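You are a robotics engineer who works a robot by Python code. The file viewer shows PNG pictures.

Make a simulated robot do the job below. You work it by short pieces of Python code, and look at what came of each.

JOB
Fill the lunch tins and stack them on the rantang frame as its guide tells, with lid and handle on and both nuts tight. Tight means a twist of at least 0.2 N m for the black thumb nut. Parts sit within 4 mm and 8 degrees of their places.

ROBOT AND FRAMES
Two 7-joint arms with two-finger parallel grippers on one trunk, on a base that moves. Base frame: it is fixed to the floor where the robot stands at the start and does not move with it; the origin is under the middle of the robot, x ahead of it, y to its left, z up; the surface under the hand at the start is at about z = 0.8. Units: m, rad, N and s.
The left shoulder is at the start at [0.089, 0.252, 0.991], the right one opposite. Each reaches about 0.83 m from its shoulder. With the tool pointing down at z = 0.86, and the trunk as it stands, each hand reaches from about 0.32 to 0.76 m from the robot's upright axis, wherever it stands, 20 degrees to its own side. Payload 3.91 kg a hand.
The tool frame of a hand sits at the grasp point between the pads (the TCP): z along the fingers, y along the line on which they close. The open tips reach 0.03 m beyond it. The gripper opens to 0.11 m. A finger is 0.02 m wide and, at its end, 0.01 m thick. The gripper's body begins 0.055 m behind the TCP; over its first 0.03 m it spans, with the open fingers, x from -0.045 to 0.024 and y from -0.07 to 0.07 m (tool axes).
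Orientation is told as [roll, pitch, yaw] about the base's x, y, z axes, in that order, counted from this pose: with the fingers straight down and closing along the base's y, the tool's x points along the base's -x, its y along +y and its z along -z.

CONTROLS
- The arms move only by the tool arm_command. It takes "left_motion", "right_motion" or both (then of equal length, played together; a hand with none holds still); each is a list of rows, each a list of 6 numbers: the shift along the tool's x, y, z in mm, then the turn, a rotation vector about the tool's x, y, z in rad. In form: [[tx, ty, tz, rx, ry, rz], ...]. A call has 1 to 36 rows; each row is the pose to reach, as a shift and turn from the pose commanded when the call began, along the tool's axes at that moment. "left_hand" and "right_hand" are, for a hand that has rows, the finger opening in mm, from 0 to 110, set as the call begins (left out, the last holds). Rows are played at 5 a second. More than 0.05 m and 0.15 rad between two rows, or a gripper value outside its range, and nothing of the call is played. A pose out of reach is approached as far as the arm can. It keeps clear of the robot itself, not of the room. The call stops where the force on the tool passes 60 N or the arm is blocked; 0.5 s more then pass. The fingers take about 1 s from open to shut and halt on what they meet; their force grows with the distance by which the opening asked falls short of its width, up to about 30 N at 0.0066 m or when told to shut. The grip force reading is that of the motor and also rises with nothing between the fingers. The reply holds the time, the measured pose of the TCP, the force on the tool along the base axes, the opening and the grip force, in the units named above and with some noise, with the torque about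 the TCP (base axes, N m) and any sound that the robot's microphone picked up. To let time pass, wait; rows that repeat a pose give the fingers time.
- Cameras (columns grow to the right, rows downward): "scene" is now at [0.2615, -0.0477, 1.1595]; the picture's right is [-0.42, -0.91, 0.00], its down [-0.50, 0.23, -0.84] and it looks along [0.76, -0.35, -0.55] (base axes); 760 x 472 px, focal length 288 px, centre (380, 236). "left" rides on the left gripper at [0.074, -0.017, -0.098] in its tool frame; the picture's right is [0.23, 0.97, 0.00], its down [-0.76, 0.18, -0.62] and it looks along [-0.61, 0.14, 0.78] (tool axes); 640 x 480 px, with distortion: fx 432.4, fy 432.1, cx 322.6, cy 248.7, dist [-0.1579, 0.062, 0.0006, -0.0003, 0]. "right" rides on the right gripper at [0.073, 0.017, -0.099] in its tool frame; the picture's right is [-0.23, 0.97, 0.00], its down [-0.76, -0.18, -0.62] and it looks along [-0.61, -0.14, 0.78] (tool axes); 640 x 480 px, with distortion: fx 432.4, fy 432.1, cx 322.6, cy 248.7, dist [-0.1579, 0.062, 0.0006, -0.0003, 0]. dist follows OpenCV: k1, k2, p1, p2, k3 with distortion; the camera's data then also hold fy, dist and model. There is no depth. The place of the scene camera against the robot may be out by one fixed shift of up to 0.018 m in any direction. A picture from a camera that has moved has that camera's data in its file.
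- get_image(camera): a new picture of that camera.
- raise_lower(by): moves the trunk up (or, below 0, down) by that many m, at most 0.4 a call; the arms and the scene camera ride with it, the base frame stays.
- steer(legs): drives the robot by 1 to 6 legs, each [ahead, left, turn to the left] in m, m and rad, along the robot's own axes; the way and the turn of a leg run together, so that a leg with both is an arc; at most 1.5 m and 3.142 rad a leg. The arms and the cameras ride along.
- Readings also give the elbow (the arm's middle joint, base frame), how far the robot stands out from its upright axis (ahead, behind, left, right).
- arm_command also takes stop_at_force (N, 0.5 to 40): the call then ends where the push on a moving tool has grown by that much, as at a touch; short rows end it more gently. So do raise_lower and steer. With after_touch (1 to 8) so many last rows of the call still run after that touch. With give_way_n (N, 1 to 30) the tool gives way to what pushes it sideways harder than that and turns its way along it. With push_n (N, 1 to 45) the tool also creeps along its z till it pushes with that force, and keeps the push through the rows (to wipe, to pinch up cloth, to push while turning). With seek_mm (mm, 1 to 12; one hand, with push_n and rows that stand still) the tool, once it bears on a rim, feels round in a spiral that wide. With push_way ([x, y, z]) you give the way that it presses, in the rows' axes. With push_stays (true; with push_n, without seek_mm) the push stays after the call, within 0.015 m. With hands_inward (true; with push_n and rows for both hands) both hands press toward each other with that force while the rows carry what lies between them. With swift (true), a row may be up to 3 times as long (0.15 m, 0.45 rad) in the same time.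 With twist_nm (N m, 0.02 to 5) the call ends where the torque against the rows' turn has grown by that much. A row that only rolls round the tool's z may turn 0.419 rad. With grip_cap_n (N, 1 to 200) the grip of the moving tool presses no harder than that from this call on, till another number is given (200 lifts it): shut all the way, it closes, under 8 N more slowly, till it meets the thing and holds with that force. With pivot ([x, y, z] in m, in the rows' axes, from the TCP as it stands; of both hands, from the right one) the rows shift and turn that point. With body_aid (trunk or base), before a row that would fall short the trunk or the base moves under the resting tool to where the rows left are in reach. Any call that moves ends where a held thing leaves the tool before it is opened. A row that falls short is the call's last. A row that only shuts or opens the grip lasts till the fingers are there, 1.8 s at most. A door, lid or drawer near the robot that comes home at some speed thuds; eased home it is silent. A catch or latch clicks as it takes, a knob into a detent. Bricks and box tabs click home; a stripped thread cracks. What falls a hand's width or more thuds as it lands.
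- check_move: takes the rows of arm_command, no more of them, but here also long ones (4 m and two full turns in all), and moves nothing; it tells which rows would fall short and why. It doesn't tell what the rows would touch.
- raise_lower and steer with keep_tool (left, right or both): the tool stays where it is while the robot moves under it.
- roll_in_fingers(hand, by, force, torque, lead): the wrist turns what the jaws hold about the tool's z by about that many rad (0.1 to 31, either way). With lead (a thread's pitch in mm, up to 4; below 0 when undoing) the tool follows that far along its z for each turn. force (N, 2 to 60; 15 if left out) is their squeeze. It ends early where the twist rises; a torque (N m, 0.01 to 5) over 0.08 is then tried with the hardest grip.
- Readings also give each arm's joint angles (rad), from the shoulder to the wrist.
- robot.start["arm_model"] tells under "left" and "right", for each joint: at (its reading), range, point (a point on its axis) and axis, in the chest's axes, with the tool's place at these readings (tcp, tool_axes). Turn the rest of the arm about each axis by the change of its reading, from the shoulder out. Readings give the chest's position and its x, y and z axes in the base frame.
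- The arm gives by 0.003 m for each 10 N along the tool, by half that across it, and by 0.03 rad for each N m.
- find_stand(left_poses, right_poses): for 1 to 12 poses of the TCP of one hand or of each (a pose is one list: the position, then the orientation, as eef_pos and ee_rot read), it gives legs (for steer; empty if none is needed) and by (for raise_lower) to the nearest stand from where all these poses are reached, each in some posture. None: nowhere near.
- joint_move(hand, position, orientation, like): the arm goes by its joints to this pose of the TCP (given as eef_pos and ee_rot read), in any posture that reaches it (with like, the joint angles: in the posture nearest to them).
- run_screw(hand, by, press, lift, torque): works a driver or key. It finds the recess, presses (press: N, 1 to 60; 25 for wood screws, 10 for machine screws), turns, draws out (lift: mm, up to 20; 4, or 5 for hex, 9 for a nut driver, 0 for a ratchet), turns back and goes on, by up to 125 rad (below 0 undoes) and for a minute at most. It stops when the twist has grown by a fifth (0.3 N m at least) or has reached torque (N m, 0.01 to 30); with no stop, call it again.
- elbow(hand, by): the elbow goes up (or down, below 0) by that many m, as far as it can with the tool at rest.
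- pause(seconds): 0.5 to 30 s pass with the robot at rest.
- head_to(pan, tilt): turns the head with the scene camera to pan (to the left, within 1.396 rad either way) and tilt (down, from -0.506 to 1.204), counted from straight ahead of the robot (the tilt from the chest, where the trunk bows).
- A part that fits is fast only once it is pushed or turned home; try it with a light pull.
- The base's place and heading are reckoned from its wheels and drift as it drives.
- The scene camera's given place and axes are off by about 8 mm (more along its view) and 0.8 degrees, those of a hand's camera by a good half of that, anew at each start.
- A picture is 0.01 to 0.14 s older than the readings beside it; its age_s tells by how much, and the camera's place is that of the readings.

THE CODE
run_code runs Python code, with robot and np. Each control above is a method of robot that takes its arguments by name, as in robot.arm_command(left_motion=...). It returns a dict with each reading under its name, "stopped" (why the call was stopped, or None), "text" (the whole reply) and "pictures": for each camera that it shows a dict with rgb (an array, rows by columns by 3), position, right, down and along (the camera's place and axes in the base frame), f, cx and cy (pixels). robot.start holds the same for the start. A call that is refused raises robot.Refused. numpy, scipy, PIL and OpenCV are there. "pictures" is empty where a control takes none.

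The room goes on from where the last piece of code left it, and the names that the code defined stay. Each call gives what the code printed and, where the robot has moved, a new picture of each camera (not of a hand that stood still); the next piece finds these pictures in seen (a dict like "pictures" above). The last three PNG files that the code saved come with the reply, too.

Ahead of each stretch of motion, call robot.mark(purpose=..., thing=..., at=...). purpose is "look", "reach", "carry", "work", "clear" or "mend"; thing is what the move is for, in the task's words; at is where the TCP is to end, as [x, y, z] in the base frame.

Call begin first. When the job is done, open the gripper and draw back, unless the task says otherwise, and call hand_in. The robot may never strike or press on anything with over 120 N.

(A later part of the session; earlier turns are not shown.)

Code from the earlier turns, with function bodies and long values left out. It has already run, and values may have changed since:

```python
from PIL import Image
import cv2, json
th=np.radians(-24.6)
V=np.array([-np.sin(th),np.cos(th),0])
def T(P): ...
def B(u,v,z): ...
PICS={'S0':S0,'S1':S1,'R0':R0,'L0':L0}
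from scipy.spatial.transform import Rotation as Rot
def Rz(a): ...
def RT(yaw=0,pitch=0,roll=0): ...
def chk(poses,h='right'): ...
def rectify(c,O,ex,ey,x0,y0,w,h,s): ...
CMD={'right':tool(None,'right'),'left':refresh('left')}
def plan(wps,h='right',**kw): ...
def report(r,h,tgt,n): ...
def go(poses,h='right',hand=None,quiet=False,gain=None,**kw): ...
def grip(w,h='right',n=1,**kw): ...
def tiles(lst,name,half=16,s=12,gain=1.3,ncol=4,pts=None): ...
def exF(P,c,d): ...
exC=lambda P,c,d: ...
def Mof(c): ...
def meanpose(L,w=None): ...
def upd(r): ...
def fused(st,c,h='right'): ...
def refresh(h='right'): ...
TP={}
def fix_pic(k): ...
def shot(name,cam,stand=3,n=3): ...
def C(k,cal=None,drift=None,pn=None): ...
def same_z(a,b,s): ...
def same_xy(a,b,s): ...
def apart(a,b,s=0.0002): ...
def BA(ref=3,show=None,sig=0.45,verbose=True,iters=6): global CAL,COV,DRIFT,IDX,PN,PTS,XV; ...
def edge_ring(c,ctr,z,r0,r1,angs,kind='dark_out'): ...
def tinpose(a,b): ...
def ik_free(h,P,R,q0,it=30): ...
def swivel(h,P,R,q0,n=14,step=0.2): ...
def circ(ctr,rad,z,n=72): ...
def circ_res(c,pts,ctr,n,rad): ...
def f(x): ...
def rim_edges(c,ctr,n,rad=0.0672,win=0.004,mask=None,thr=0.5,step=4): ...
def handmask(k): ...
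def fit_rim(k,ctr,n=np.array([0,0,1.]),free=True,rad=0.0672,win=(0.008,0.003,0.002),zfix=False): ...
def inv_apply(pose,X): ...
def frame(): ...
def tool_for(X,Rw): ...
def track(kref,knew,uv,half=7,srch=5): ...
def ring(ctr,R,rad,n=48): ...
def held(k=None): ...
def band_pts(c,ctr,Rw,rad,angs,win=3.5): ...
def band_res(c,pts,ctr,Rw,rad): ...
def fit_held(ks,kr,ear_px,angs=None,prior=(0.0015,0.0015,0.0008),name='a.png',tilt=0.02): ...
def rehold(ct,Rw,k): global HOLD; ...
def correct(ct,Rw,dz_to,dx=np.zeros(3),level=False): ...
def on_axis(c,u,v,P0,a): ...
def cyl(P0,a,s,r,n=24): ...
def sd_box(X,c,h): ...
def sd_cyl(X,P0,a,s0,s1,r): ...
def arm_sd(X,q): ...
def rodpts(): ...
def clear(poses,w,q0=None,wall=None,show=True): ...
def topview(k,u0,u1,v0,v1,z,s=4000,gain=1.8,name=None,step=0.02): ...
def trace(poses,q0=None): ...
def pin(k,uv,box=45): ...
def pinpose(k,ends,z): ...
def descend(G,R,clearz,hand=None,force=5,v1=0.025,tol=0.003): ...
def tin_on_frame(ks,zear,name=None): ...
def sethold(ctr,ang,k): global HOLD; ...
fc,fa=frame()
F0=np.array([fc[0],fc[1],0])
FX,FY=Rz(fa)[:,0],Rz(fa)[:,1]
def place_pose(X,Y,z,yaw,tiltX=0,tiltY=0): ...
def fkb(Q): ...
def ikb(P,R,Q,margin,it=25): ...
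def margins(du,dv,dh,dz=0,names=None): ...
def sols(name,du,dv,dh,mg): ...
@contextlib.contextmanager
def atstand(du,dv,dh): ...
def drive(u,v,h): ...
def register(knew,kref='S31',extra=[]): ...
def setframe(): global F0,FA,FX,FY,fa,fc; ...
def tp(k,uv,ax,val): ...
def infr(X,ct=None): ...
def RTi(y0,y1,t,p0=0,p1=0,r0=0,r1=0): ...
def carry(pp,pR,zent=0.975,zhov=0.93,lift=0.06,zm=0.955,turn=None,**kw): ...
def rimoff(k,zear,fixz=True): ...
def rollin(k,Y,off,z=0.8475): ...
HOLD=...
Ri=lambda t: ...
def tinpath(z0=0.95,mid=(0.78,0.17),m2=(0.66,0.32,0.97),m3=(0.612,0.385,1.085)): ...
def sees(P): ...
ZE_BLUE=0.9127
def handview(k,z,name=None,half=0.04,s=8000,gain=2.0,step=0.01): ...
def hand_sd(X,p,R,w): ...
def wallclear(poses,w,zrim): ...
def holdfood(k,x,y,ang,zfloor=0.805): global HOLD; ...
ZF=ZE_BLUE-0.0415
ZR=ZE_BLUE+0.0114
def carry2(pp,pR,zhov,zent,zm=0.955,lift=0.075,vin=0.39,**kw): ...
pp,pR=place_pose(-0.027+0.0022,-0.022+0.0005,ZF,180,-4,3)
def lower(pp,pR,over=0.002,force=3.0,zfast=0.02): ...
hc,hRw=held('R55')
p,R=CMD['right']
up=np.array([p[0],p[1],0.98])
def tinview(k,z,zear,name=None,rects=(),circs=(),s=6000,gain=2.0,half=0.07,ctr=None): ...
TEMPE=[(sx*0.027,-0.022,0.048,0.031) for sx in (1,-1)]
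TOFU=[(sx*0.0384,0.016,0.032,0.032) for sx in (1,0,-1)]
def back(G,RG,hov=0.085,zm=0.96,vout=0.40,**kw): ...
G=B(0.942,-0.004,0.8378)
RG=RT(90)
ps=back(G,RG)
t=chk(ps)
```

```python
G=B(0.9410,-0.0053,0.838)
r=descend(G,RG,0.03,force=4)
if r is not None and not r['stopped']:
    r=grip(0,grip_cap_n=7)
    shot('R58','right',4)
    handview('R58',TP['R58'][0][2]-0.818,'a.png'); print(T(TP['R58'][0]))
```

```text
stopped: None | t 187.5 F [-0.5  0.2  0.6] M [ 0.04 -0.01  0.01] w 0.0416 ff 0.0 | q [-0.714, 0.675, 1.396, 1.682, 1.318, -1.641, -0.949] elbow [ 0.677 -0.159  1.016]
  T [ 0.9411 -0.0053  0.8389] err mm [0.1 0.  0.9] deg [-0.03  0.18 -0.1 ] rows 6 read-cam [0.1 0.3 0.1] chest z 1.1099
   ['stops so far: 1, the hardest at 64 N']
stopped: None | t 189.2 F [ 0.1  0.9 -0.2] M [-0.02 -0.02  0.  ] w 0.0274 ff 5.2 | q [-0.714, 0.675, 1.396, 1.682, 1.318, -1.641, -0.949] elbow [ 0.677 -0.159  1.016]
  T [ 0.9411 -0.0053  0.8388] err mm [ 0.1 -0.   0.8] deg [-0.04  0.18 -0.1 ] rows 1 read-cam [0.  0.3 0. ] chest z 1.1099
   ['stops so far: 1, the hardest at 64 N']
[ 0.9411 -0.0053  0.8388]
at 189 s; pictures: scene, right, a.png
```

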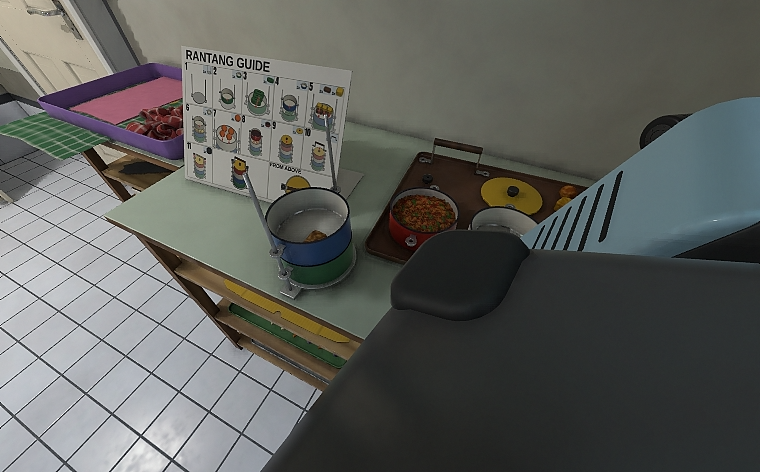

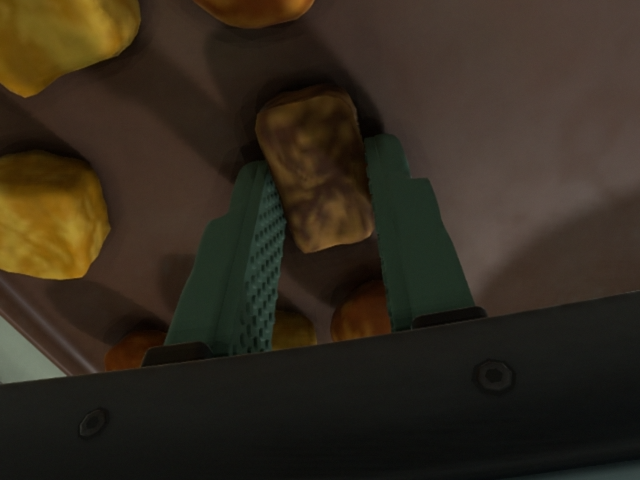

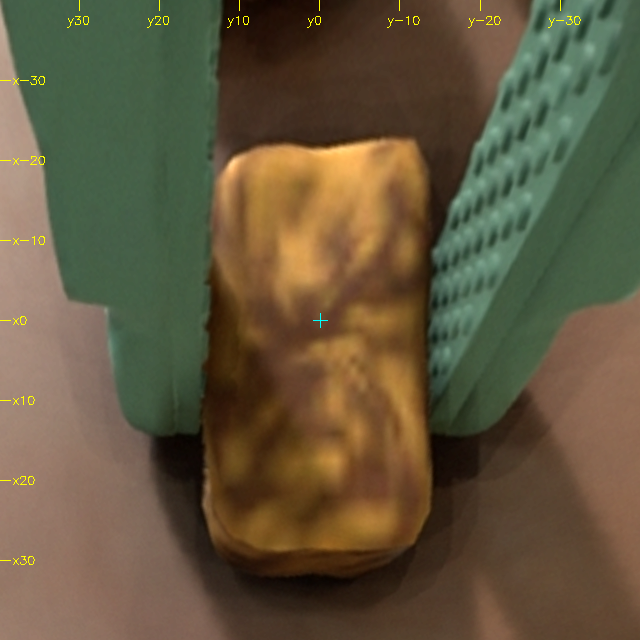

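```python
holdfood('R58',0.0036,0,90.2)
pp,pR=place_pose(0.027+0.0015,-0.022+0.0005,ZF,180,-3,-2)
print(infr(pp),wallclear([(pp-0.0015*FX,pR)],0.035,ZR))
ps=carry2(pp,pR,0.972,0.985); t=chk(ps)
print(len(ps),t); clear(ps+plan([(pp,pR)],start=ps[-1],v=0.005),0.035)
if t.startswith('every'):
    robot.mark(purpose='carry',thing='tempe',at=[float(x) for x in pp])
    r=go(ps)
    shot('R59','right',4)
    off=rimoff('R59',ZE_BLUE); print(infr(F0+off))
    handview('R59',HOLD[0][2]-0.013,'a.png')
    tinview('R59',ZF+0.013,ZE_BLUE,'b.png',TEMPE)
```

```text
in hand [ 3.6  0.  33.8]
[ 23.7 -19.6 904.8] 3.4
20 every row is in reach
{'body': 37.1, 'finger': 48.2, 'flange': 27.5, 'camera': 7.7, 'bracket': 15.6, 'stated': 35.0, 'wrist': 16.2, 'neck': 20.6, 'bulb': 38.3} q [-0.97  2.07  1.45  1.92  1.6  -1.58 -0.9 ] elbow [0.794 0.237 1.112] joint margin 0.13 ik err 0.0
stopped: None | t 193.6 F [ 0.4 -0.5 -0.9] M [-0.01 -0.04  0.  ] w 0.026 ff 5.6 | q [-0.782, 2.084, 1.422, 1.899, 1.73, -1.677, -0.906] elbow [0.793 0.236 1.145]
  T [0.6353 0.4861 0.9725] err mm [0.  0.2 0.5] deg [-0.07  0.02 -0.33] rows 20 read-cam [-0.9  0.9  0.2] chest z 1.1095
   ['stops so far: 1, the hardest at 64 N']
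R59 rim [0.6131 0.5064 0.9205] n [ 0. -0.  1.] pts 64 med mm 0.12
[1.6 0.9 0. ]
R59 rim [0.6131 0.5064 0.9205] n [ 0. -0.  1.] pts 64 med mm 0.12
at 194 s; pictures: scene, right, a.png, b.png
```

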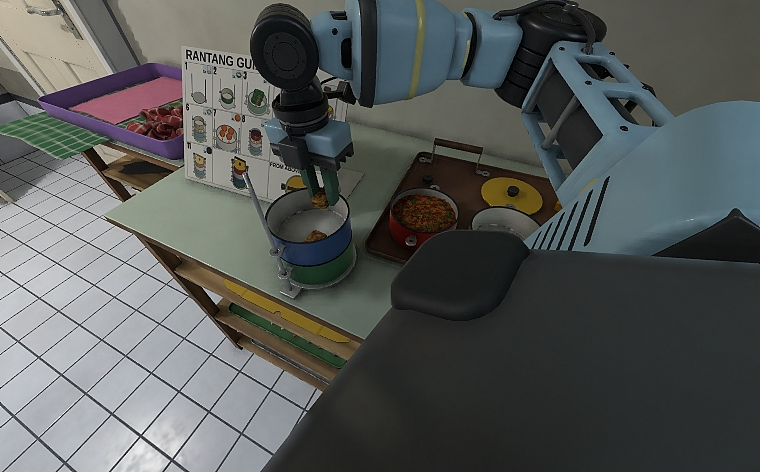

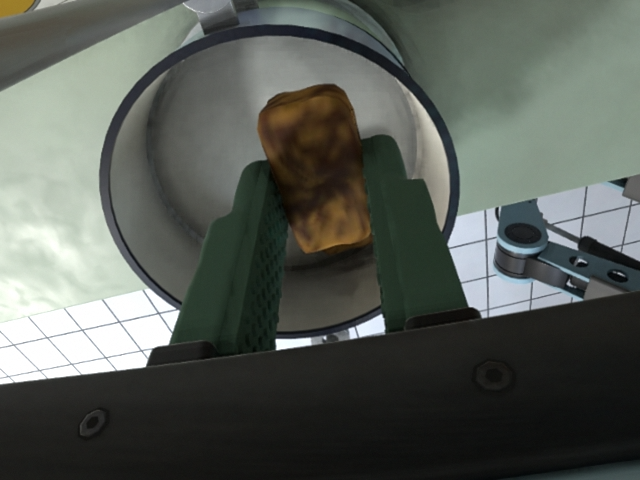

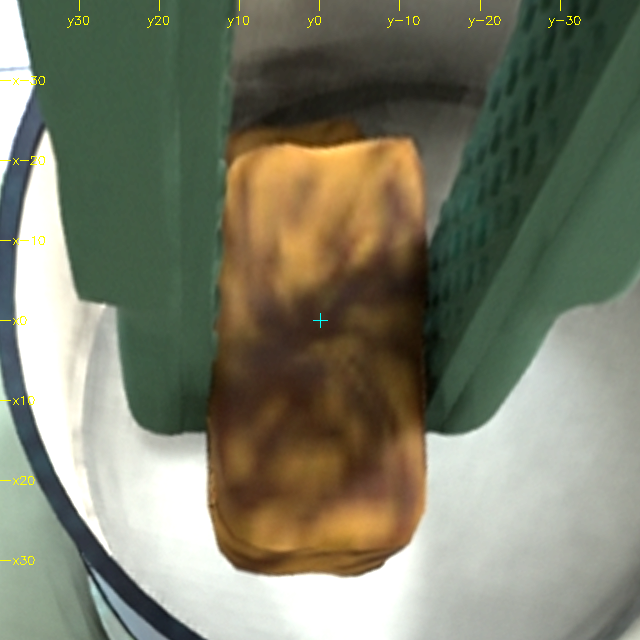

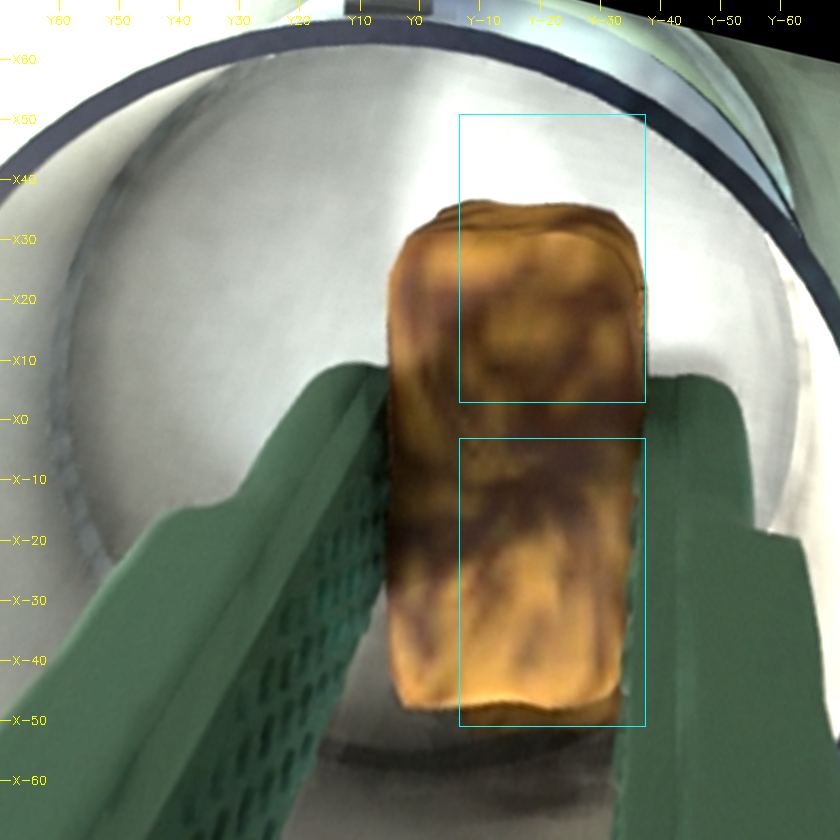

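```python
pp,pR=place_pose(0.027+0.0016,-0.022+0.0009,ZF,180,-2,-2)
print(infr(pp),wallclear([(pp-0.0016*FX-0.0009*FY,pR)],0.035,ZR)); clear(plan([(pp,pR)],v=0.005),0.035)
r=lower(pp,pR)
shot('R60','right',4); hc,hRw=held('R60'); print(infr(hc),ZF)
```

```text
[ 23.8 -19.8 904.8] 2.4
{'body': 37.2, 'finger': 48.2, 'flange': 27.5, 'camera': 8.7, 'bracket': 16.9, 'stated': 37.2, 'wrist': 16.1, 'neck': 22.9, 'bulb': 42.7} q [-0.89  2.07  1.36  1.93  1.61 -1.53 -0.9 ] elbow [0.795 0.234 1.122] joint margin 0.26 ik err 0.0
stopped: stopped in row 18 (right hand): the force on the tool changed by as much as was asked; the commanded pose now lies on the row's line, as far along as the tool got | t 197.8 F [-0.7  0.5 -0.1] M [ 0.01 -0.04  0.  ] w 0.026 ff 5.9 | q [-0.803, 2.077, 1.262, 1.937, 1.642, -1.492, -0.901] elbow [0.793 0.232 1.136]
  T [0.6352 0.4847 0.906 ] err mm [-0.2 -1.   3.2] deg [0.06 0.02 0.24] rows 18 read-cam [-0.2 -0.1 -0.3] chest z 1.1075
   ['stops so far: 1, the hardest at 64 N']
[ 28.4 -22.  872.4] 0.8712
at 198 s; pictures: scene, right
```

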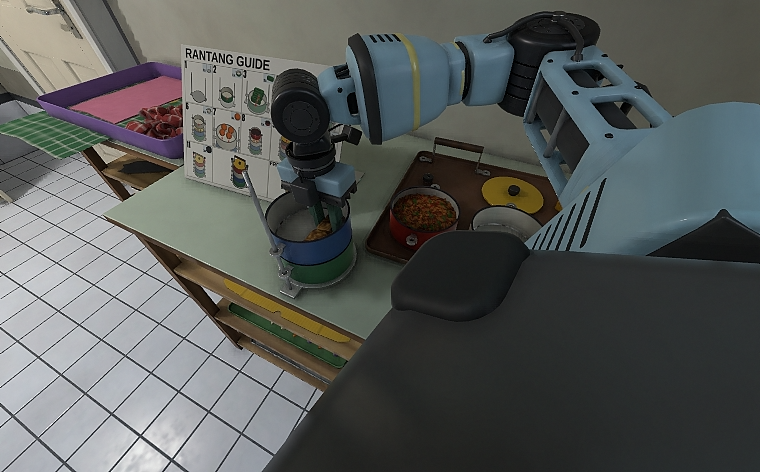

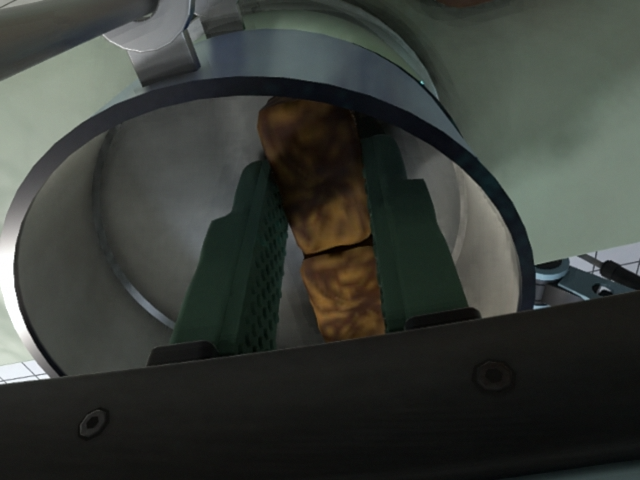

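```python
def release(w,zup,thing):
    p,R=CMD['right']; d=-R[:,2]*0.03; up=np.array([p[0]+d[0],p[1]+d[1],zup])
    robot.mark(purpose='clear',thing=thing,at=[float(x) for x in up])
    grip(w,quiet=True)
    return go(plan([(p+d,R),(up,R)],v=0.02,blend=0.01))
r=release(35,0.98,'tempe')
shot('R61','right',4)
tinview('R61',ZF+0.013,ZE_BLUE,'a.png',TEMPE+TOFU)
ims=[topview(k,0.94,1.10,-0.12,0.12,0.829,s=2500,gain=1.6) for k in ['R57','R58','R35','R31']]
Image.fromarray(np.vstack([np.hstack(ims[:2]),np.hstack(ims[2:])])).save('b.png')
```

```text
stopped: None | t 200.1 F [-1.6 -0.7  0.6] M [-0.03  0.02 -0.02] w 0.035 ff 0.0 | q [-0.654, 2.091, 1.3, 1.911, 1.768, -1.625, -0.916] elbow [0.792 0.232 1.161]
  T [0.6342 0.4863 0.9802] err mm [-0.1 -0.5  0.2] deg [0.19 0.05 0.21] rows 7 read-cam [ 0.6 -0.   0.1] chest z 1.1075
   ['stops so far: 1, the hardest at 64 N']
R61 rim [0.6137 0.5069 0.9205] n [ 0. -0.  1.] pts 60 med mm 0.31
at 200 s; pictures: scene, right, a.png, b.png
```

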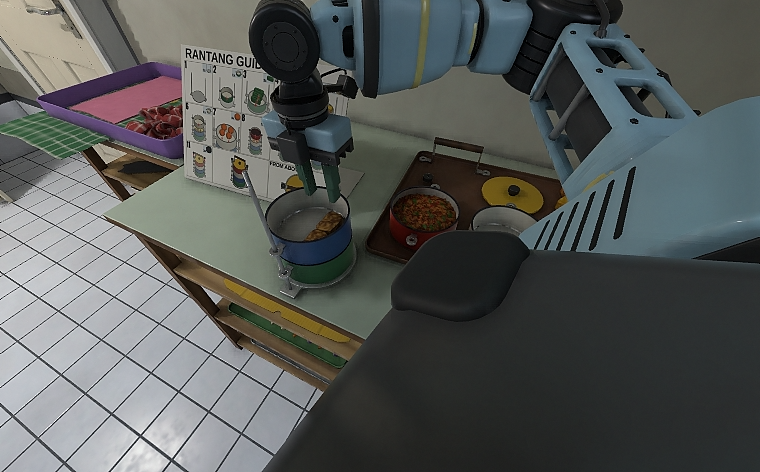

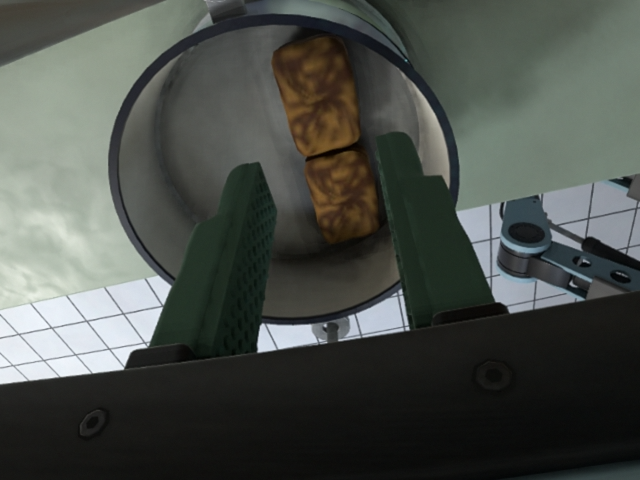

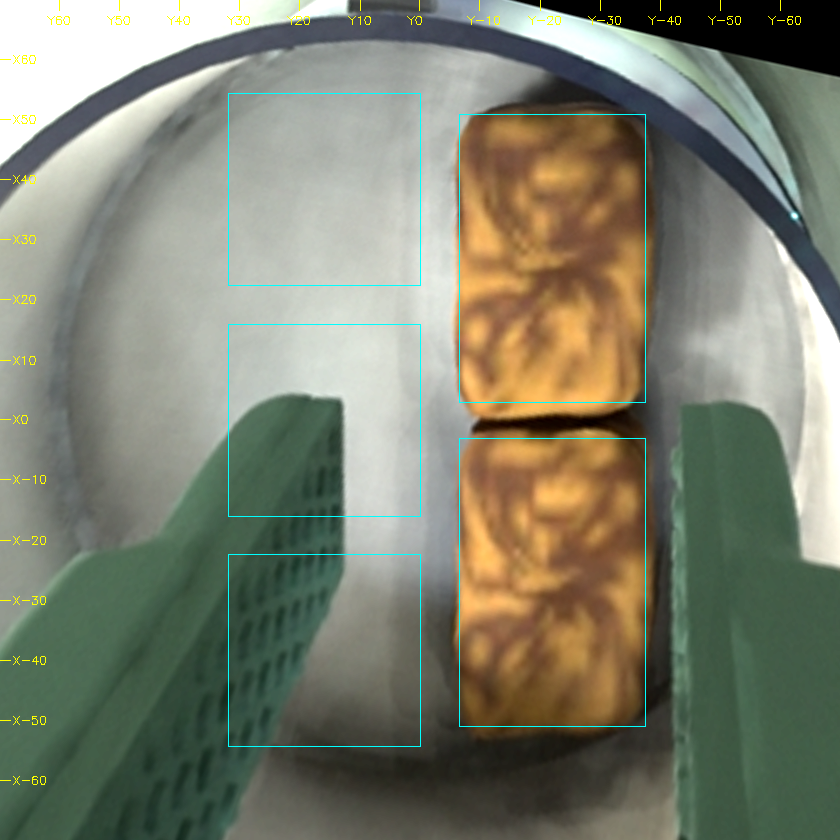

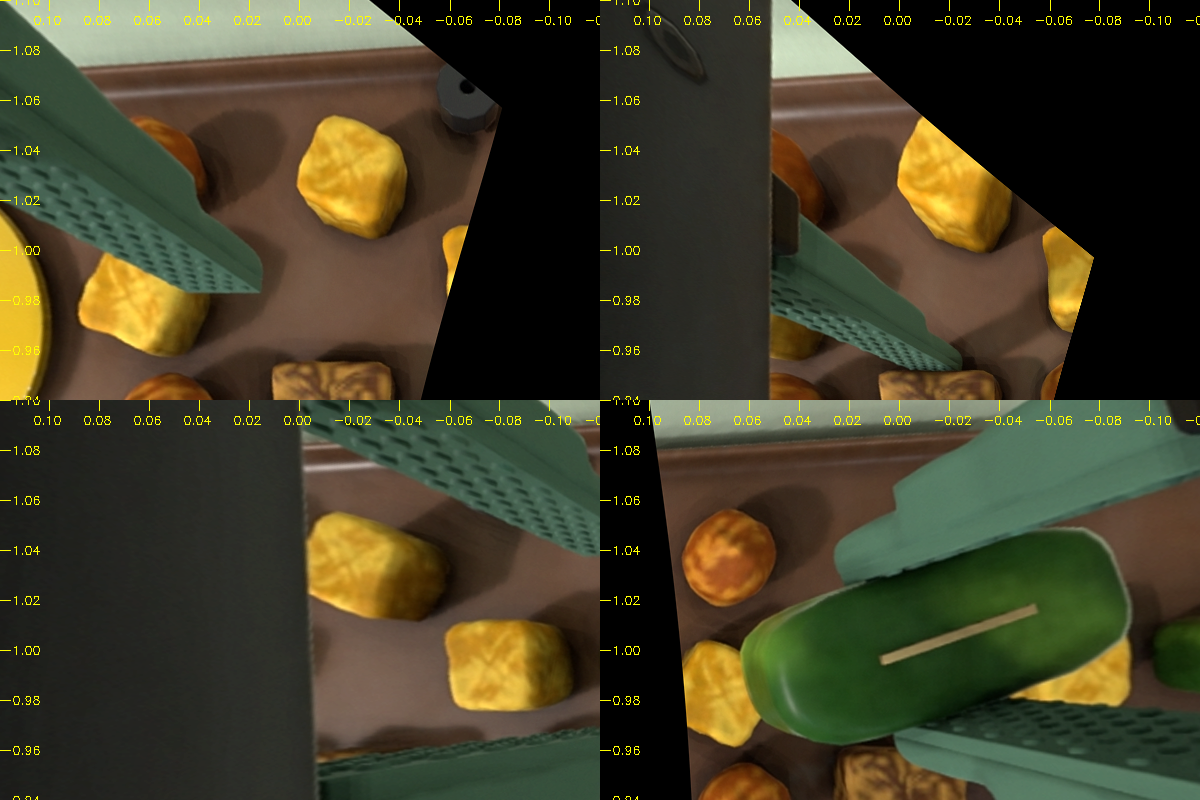

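```python
def tofu_grasp(u,v,yaw,pitch,offx,ztip=0.805+0.016):
    """tips' middle at ztip, shifted by offx along the hand's heading from the piece's centre"""
    R=RT(yaw,pitch); h=Rz(th+np.radians(yaw))[:,0]
    tip=B(u,v,ztip)+offx*h
    return tip-0.03*R[:,2],R
# check the placing pose first
for X,pitch,offx in [(0.0384,12,-0.004),(-0.0384,-12,0.004),(0,8,0)]:
    G,RG=tofu_grasp(0.983,0.068,-25,pitch,offx)
    HOLD=(RG.T@(B(0.983,0.068,0.805)-G),RG.T@Rz(th+np.radians(-25)))
    pp,pR=place_pose(X,0.016,ZF,0,2,0); print(X,infr(pp),'wall',wallclear([(pp,pR)],0.038,ZR))
    clear([(pp+[0,0,dz],pR) for dz in np.arange(0.07,-0.001,-0.01)],0.038,q0=[-0.7,2.1,1.3,1.9,1.7,-1.6,2.3])
G,RG=tofu_grasp(0.983,0.068,-25,12,-0.004)
p,R=CMD['right']
def back2(G,yaw1,pitch1,yaw0,hov=0.085,zm=0.96,vout=0.39,roll1=0,**kw):
    p,R=CMD['right']; a=T(p); b=T(G); RG=RT(yaw1,pitch1,roll1); H=G-RG[:,2]*hov
    Ri=lambda t:RTi(yaw0,yaw1,t,0,pitch1,0,roll1)
    wps=[(B(a[0]+0.005,vout,max(a[2],0.985)),R),(B(0.70,0.31,min(max(a[2],0.97),0.99)),Ri(0.3)),(B(0.84,max(0.17,b[1]+0.08),zm),Ri(0.7)),(H+[0,0,0.015]+0.015*V,Ri(0.97)),(H,RG)]
    return plan(wps,blend=0.025,**kw)
ps=back2(G,-25,12,180,w=0.145); t=chk(ps); print(len(ps),t); clear(ps,0.046)
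for q_,(a_,b_) in zip(trace(ps),ps): print(T(a_),q_.round(2))
```

```text
0.0384 [ 28.2  14.4 916.5] wall 1.7
{'body': 42.9, 'finger': 39.1, 'flange': 40.3, 'camera': 9.7, 'bracket': 19.4, 'stated': 22.4, 'wrist': 38.0, 'neck': 36.9, 'bulb': 23.6} q [-0.77  2.19  1.23  1.89  1.51 -1.53  2.31] elbow [0.777 0.265 1.146] joint margin 0.35 ik err 0.0001
-0.0384 [-28.2  14.4 916.5] wall 1.7
{'body': 42.9, 'finger': 39.1, 'flange': 40.3, 'camera': 7.8, 'bracket': 16.0, 'stated': 42.9, 'wrist': 27.0, 'neck': 22.8, 'bulb': 25.4} q [-0.85  2.13  1.34  1.86  1.8  -1.32  2.2 ] elbow [0.786 0.253 1.13 ] joint margin 0.3 ik err 0.0001
0 [ -4.2  14.4 916.9] wall 14.3
{'body': 40.6, 'finger': 58.0, 'flange': 22.3, 'camera': 5.0, 'bracket': 12.8, 'stated': 43.4, 'wrist': 23.0, 'neck': 47.8, 'bulb': 31.7} q [-0.78  2.22  1.26  1.91  1.56 -1.5   2.36] elbow [0.772 0.274 1.147] joint margin 0.34 ik err 0.0001
30 right hand would fall short: row 26, 27, 28, 29, 30 (row 26: joint 7 at its end (1 is at the shoulder); short by 0.007 m and 2.129 rad; another posture of the arm reaches the last pose; with body_aid the robot looks for a place from which the rows are in reach)
{'body': 36.0, 'finger': 48.5, 'flange': 39.6, 'camera': 39.0, 'bracket': 50.0, 'stated': 36.0, 'wrist': 80.3, 'neck': 82.1, 'bulb': 82.1} q [-0.53  0.86  1.52  1.85  1.11 -1.94  1.26] elbow [ 0.726 -0.109  1.   ] joint margin 0.05 ik err 0.0001
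[0.635  0.473  0.9808] [-0.64  2.06  1.3   1.96  1.77 -1.63 -0.9 ]
[0.6364 0.4458 0.9821] [-0.62  1.98  1.3   2.05  1.77 -1.65 -0.87]
[0.6386 0.4069 0.9841] [-0.59  1.88  1.31  2.18  1.78 -1.69 -0.84]
[0.6459 0.3813 0.9845] [-0.56  1.79  1.31  2.25  1.79 -1.71 -0.74]
[0.6539 0.3708 0.9838] [-0.55  1.73  1.31  2.27  1.78 -1.72 -0.63]
[0.6619 0.3602 0.9832] [-0.54  1.67  1.31  2.29  1.78 -1.73 -0.52]
[0.6699 0.3497 0.9825] [-0.53  1.62  1.32  2.31  1.77 -1.74 -0.41]
[0.6779 0.3392 0.9819] [-0.52  1.56  1.32  2.32  1.77 -1.75 -0.31]
[0.6858 0.3287 0.9812] [-0.51  1.5   1.33  2.34  1.76 -1.77 -0.2 ]
[0.6938 0.3181 0.9806] [-0.51  1.45  1.34  2.35  1.75 -1.78 -0.1 ]
[0.7035 0.3066 0.9795] [-0.5   1.38  1.36  2.36  1.73 -1.8  -0.01]
[0.717  0.293  0.9776] [-0.5   1.32  1.37  2.36  1.71 -1.83  0.07]
[0.7308 0.2792 0.9756] [-0.5   1.25  1.39  2.37  1.68 -1.85  0.14]
[0.7446 0.2654 0.9737] [-0.5   1.19  1.41  2.36  1.65 -1.88  0.21]
[0.7584 0.2516 0.9717] [-0.5   1.13  1.43  2.35  1.62 -1.9   0.28]
[0.7723 0.2377 0.9697] [-0.5   1.08  1.45  2.34  1.59 -1.91  0.35]
[0.7861 0.2239 0.9677] [-0.51  1.03  1.47  2.33  1.56 -1.93  0.41]
[0.7999 0.2101 0.9657] [-0.51  0.98  1.49  2.31  1.53 -1.94  0.48]
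[0.8137 0.1963 0.9638] [-0.51  0.95  1.51  2.28  1.49 -1.95  0.55]
[0.8275 0.1825 0.9618] [-0.52  0.91  1.52  2.26  1.46 -1.95  0.61]
[0.8421 0.1692 0.9599] [-0.52  0.89  1.53  2.22  1.42 -1.96  0.68]
[0.8589 0.1579 0.9581] [-0.52  0.87  1.54  2.18  1.38 -1.96  0.75]
[0.8761 0.1469 0.9565] [-0.53  0.87  1.54  2.13  1.34 -1.96  0.83]
[0.8933 0.1359 0.9548] [-0.53  0.87  1.55  2.08  1.29 -1.96  0.9 ]
[0.9105 0.1249 0.9531] [-0.53  0.87  1.55  2.02  1.25 -1.96  0.98]
[0.9278 0.1139 0.9514] [-0.53  0.88  1.55  1.96  1.21 -1.96  1.06]
[0.945  0.1029 0.9497] [-0.53  0.89  1.55  1.9   1.17 -1.96  1.13]
[0.9552 0.0933 0.9457] [-0.53  0.89  1.54  1.86  1.14 -1.95  1.19]
[0.9577 0.0847 0.9384] [-0.53  0.87  1.53  1.85  1.12 -1.94  1.24]
[0.9577 0.0798 0.9335] [-0.53  0.86  1.52  1.85  1.11 -1.94  1.26]
at 200 s; pictures: scene
```

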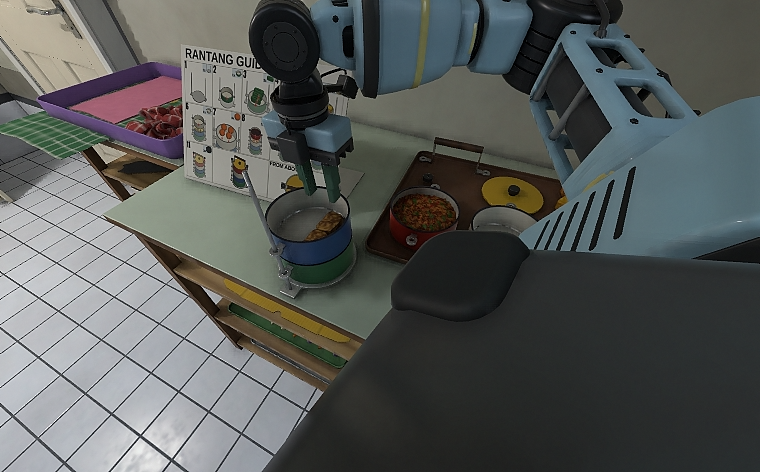

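```python
G,RG=tofu_grasp(0.994,-0.075,93,-12,0.004)
ps=back2(G,93,-12,180); t=chk(ps); print(len(ps),t); clear(ps,0.046)
t2=chk(ps+plan([(G,RG)],start=ps[-1])); print(t2)
if t.startswith('every') and t2.startswith('every'):
    robot.mark(purpose='reach',thing='tofu',at=[float(x) for x in G])
    r=go(ps,hand=46)
    shot('R62','right',4)
    topview('R62',0.93,1.07,-0.145,-0.005,0.830,s=5500,gain=1.5,name='a.png',step=0.01)
```

```text
20 every row is in reach
{'body': 36.0, 'finger': 48.5, 'flange': 39.7, 'camera': 39.2, 'bracket': 50.2, 'stated': 36.0, 'wrist': 80.3, 'neck': 82.2, 'bulb': 82.3} q [-0.86  0.84  1.65  1.47  1.23 -1.86 -1.13] elbow [ 0.716 -0.137  1.063] joint margin 0.02 ik err 0.0001
every row is in reach
stopped: None | t 204.5 F [ 0.8 -1.  -0.1] M [0.   0.   0.01] w 0.0457 ff 0.1 | q [-0.923, 0.84, 1.649, 1.468, 1.278, -1.824, -1.124] elbow [ 0.715 -0.138  1.073]
  T [ 0.9922 -0.0474  0.9348] err mm [-0.4 -0.3  1.3] deg [ 0.04 -0.08  0.28] rows 20 read-cam [-0.3 -0.1 -0.9] chest z 1.1074
   ['stops so far: 1, the hardest at 64 N']
at 205 s; pictures: scene, right, a.png
```

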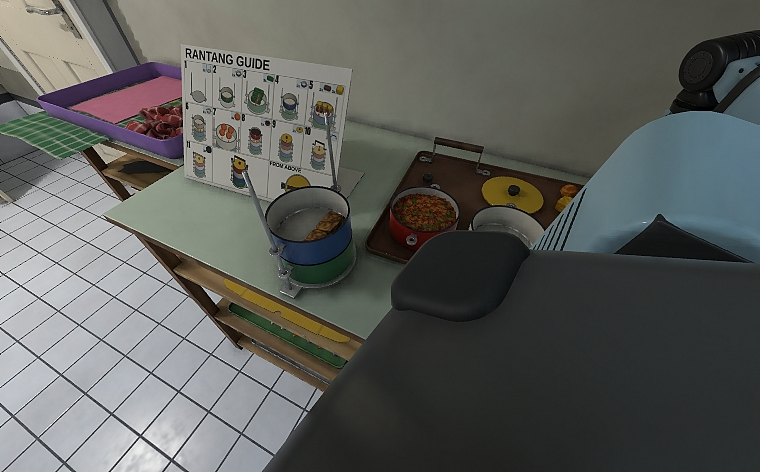

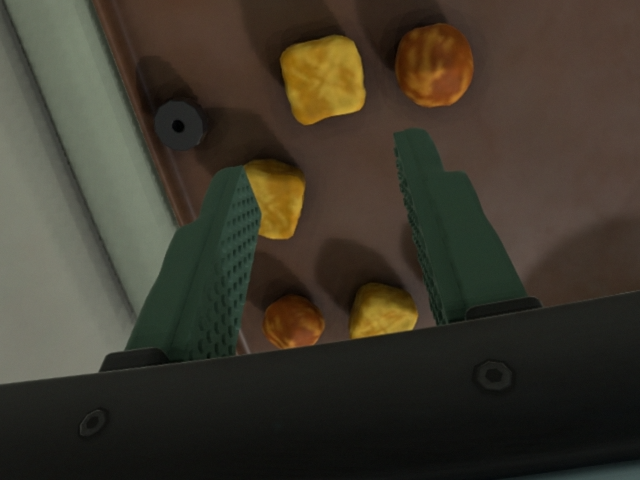

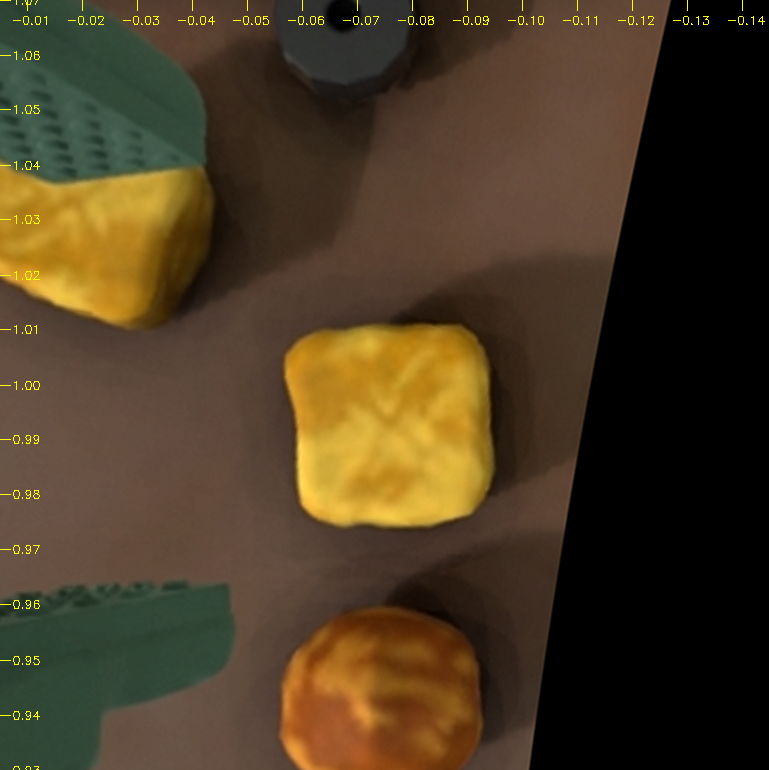

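```python
G,RG=tofu_grasp(0.9928,-0.0765,92.5,-12,0.004,ztip=0.820)
r=descend(G,RG,0.025,hand=42,force=3)
shot('R63','right',4)
topview('R63',0.94,1.04,-0.125,-0.025,0.830,s=7000,gain=1.5,name='a.png',step=0.01)
```

```text
stopped: None | t 207.2 F [0.5 0.4 0. ] M [ 0.02 -0.    0.03] w 0.043 ff 0.1 | q [-0.815, 0.796, 1.417, 1.429, 1.22, -1.649, -1.131] elbow [ 0.705 -0.145  1.043]
  T [ 0.9924 -0.0665  0.8498] err mm [ 0.1 -0.2  0.4] deg [ 0.04 -0.07 -0.17] rows 5 read-cam [0.1 0.2 0. ] chest z 1.1074
   ['stops so far: 1, the hardest at 64 N']
at 207 s; pictures: scene, right, a.png
```

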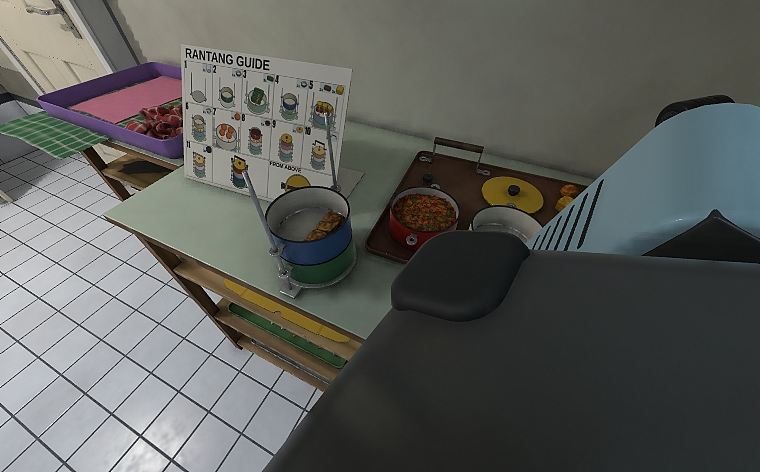

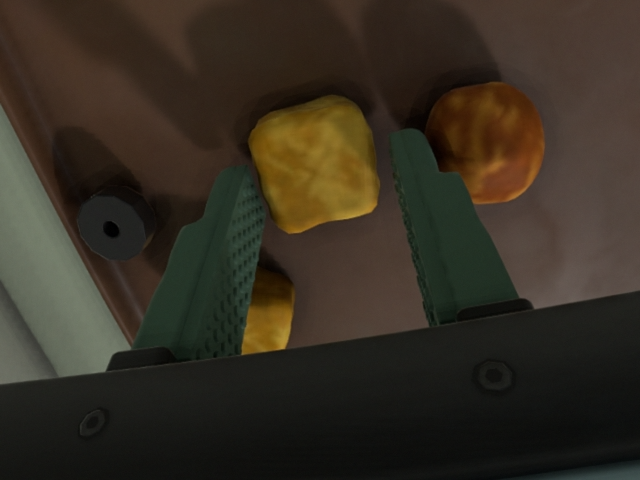

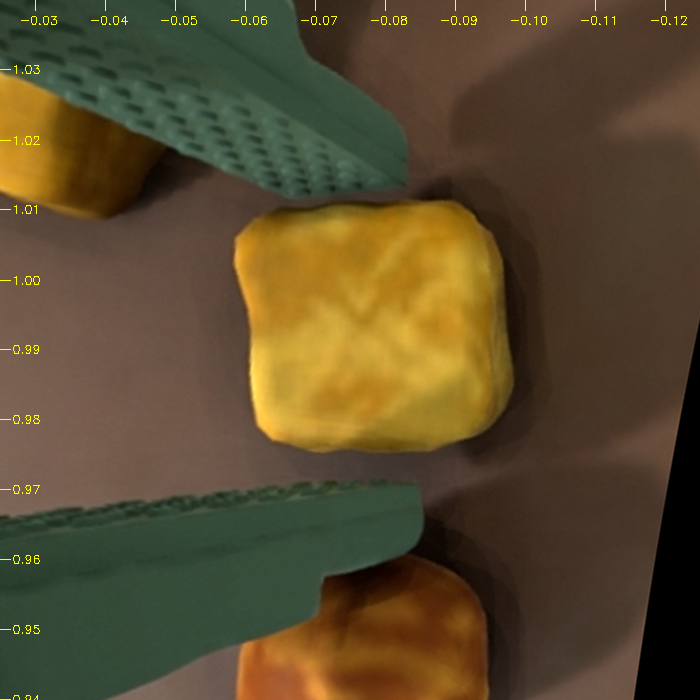

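```python
r=grip(22,grip_cap_n=5)
shot('R64','right',4)
topview('R64',0.94,1.04,-0.125,-0.025,0.830,s=7000,gain=1.5,name='a.png',step=0.01)
```

```text
stopped: None | t 208.8 F [-0.2  0.5 -0.2] M [ 0.    0.01 -0.03] w 0.0309 ff 6.0 | q [-0.815, 0.796, 1.417, 1.429, 1.22, -1.649, -1.133] elbow [ 0.705 -0.145  1.043]
  T [ 0.9925 -0.0665  0.8498] err mm [ 0.1 -0.2  0.4] deg [ 0.05 -0.07 -0.14] rows 1 read-cam [0.1 0.2 0. ] chest z 1.1074
   ['stops so far: 1, the hardest at 64 N']
at 209 s; pictures: scene, right, a.png
```

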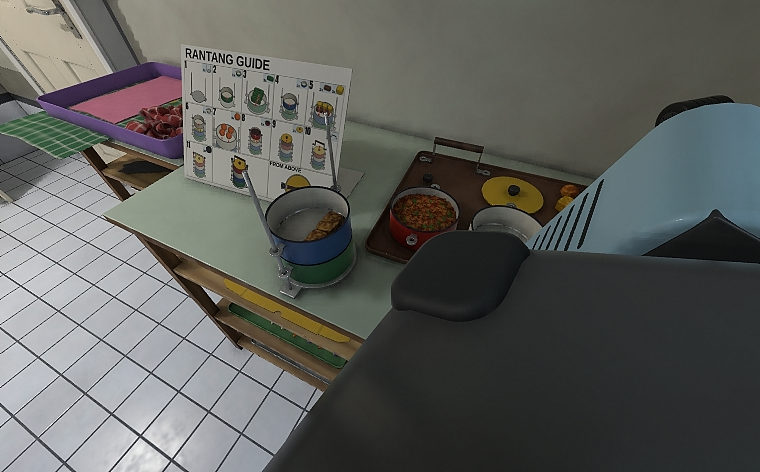

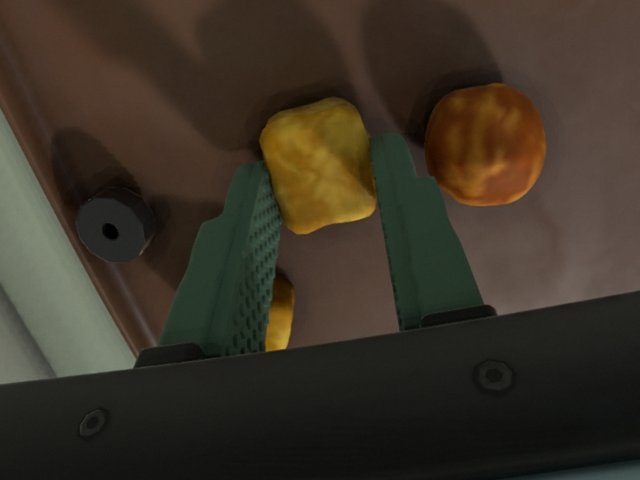

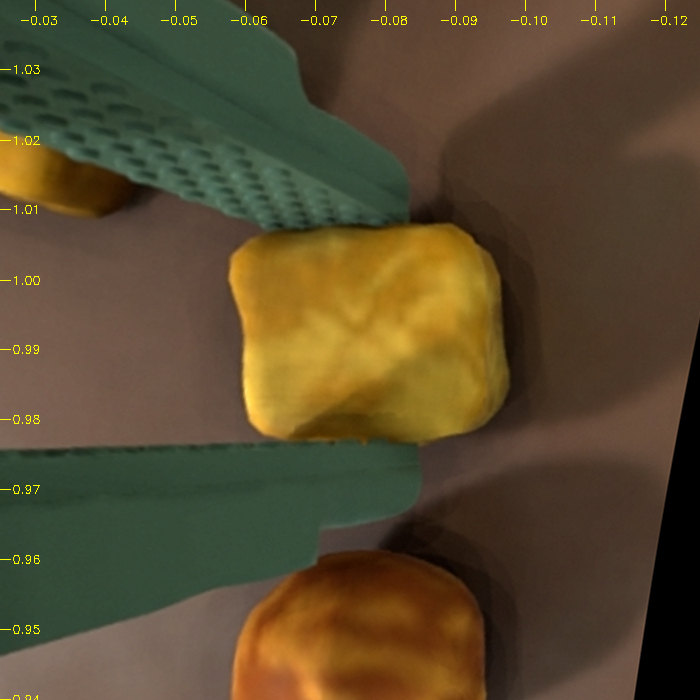

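```python
sethold(B(0.9922,-0.0771,0.805),92.5,'R64')
pp,pR=place_pose(-0.0378,0.0155,ZF,0,1,0)
print(infr(pp),wallclear([(pp,pR)],0.037,ZR))
ps=carry2(pp,pR,0.982,0.995,zm=0.965); t=chk(ps)
print(len(ps),t); clear(ps+plan([(pp,pR)],start=ps[-1],v=0.005),0.037)
if t.startswith('every'):
    robot.mark(purpose='carry',thing='tofu',at=[float(x) for x in pp])
    r=go(ps)
    shot('R65','right',4)
    off=rimoff('R65',ZE_BLUE); print(infr(F0+off))
    tinview('R65',ZF+0.013,ZE_BLUE,'b.png',TEMPE)
    Image.fromarray(np.hstack([PICS[k]['rgb'][60:260,220:420] for k in ['R64','R65']])).resize((1200,600),Image.BICUBIC).save('a.png')
```

```text
in hand [ 1.1  0.8 46. ]
[-27.2  14.  916. ] 3.5
23 every row is in reach
{'body': 43.8, 'finger': 40.1, 'flange': 41.4, 'camera': 9.7, 'bracket': 18.2, 'stated': 43.8, 'wrist': 27.8, 'neck': 17.1, 'bulb': 17.1} q [-1.05  2.13  1.59  1.85  1.73 -1.44  2.22] elbow [0.787 0.254 1.098] joint margin 0.02 ik err 0.0
stopped: None | t 213.6 F [-0.2  0.6 -0.1] M [ 0.01  0.   -0.01] w 0.0303 ff 3.9 | q [-0.838, 2.14, 1.506, 1.82, 1.868, -1.511, 2.217] elbow [0.783 0.255 1.137]
  T [0.5852 0.52   0.9802] err mm [ 0.8  0.5 -1.8] deg [-0.03  0.17 -0.18] rows 23 read-cam [-0.5 -1.  -0.8] chest z 1.1074
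   ['stops so far: 1, the hardest at 64 N']
R65 rim [0.6133 0.5065 0.9205] n [ 0. -0.  1.] pts 48 med mm 0.13
[1.8 1.  0. ]
R65 rim [0.6133 0.5065 0.9205] n [ 0. -0.  1.] pts 48 med mm 0.13
at 214 s; pictures: scene, right, b.png, a.png
```

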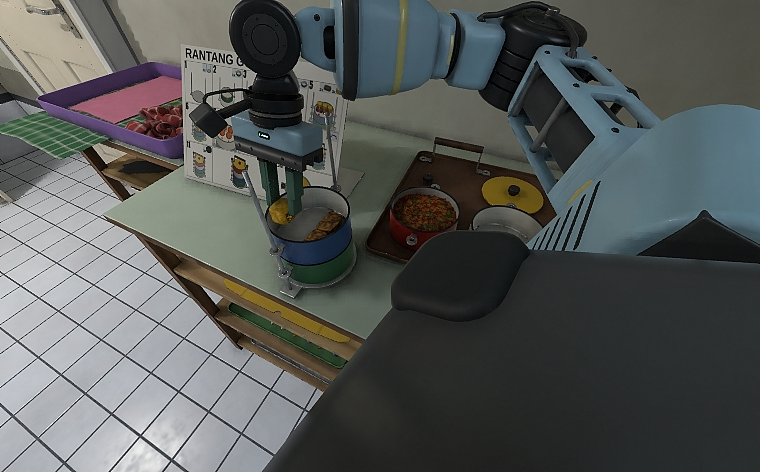

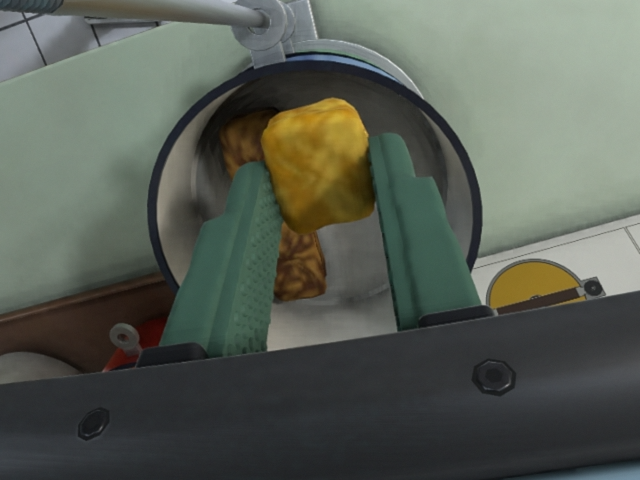

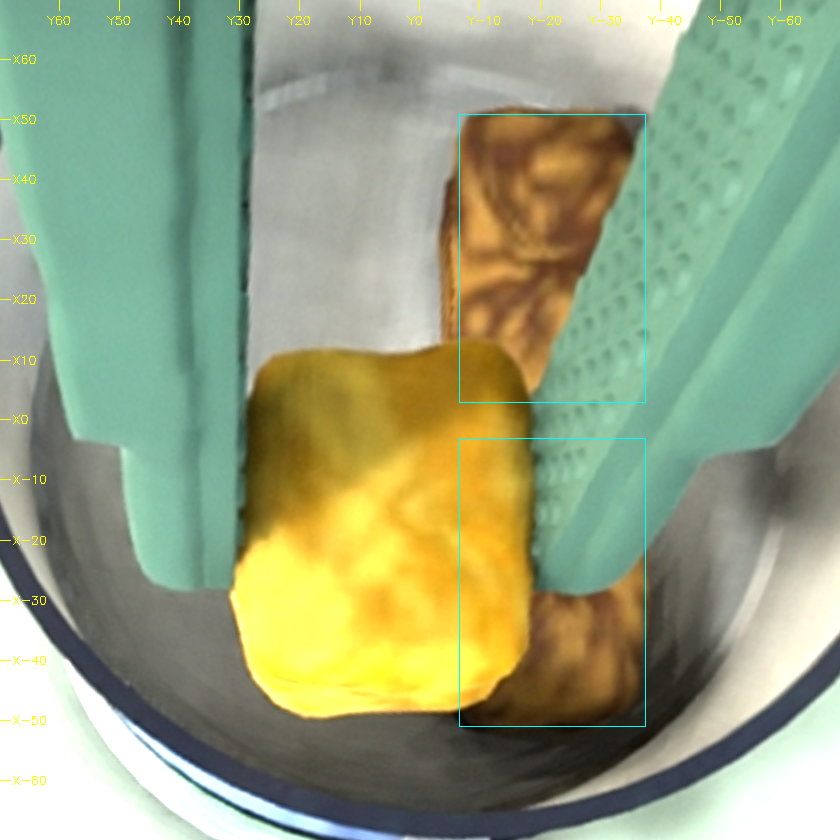

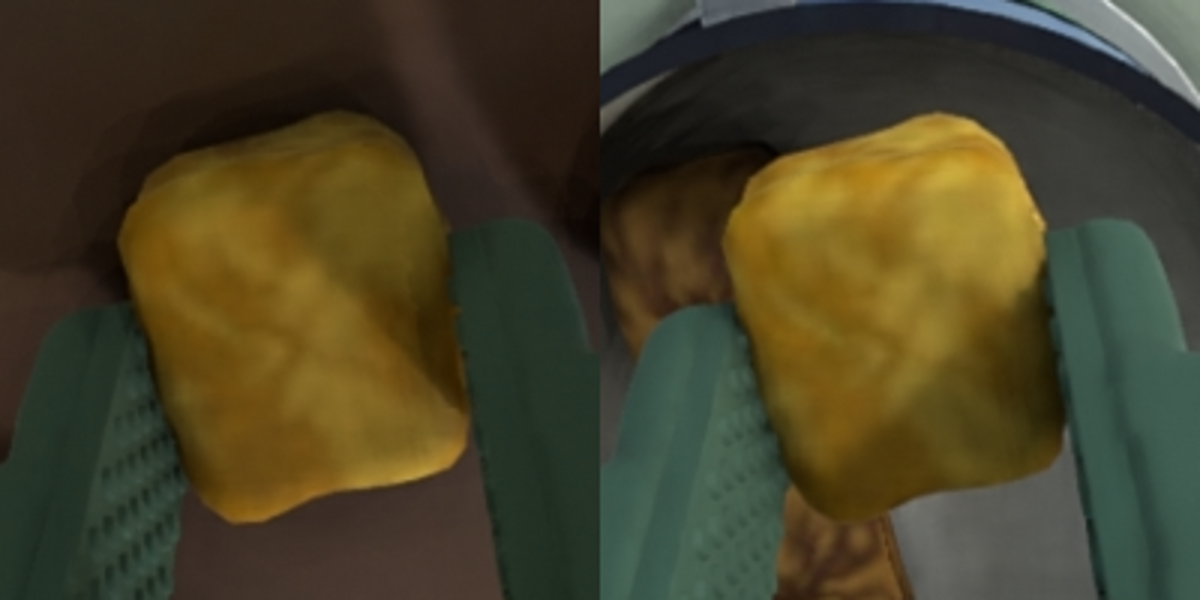

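```python
HOLD=(HOLD[0]*[1,0.4,1],HOLD[1])
pp,pR=place_pose(-0.0380+0.0017,0.0157+0.0009,ZF+0.002,0,1,0)
r=lower(pp,pR,over=0.0,force=2.5)
shot('R66','right',4); hc,hRw=held('R66'); print(infr(hc),ZF)
```

```text
stopped: None | t 217.3 F [ 0.2 -0.6  0.9] M [-0.04  0.02  0.04] w 0.03 ff 3.6 | q [-0.84, 2.14, 1.326, 1.838, 1.822, -1.337, 2.183] elbow [0.784 0.252 1.131]
  T [0.5867 0.5213 0.9175] err mm [ 0.8  0.2 -0.4] deg [ 0.06  0.18 -0.13] rows 17 read-cam [-0.6 -0.6  0.6] chest z 1.1052
   ['stops so far: 1, the hardest at 64 N']
[-35.6  16.9 872.8] 0.8712
at 217 s; pictures: scene, right
```

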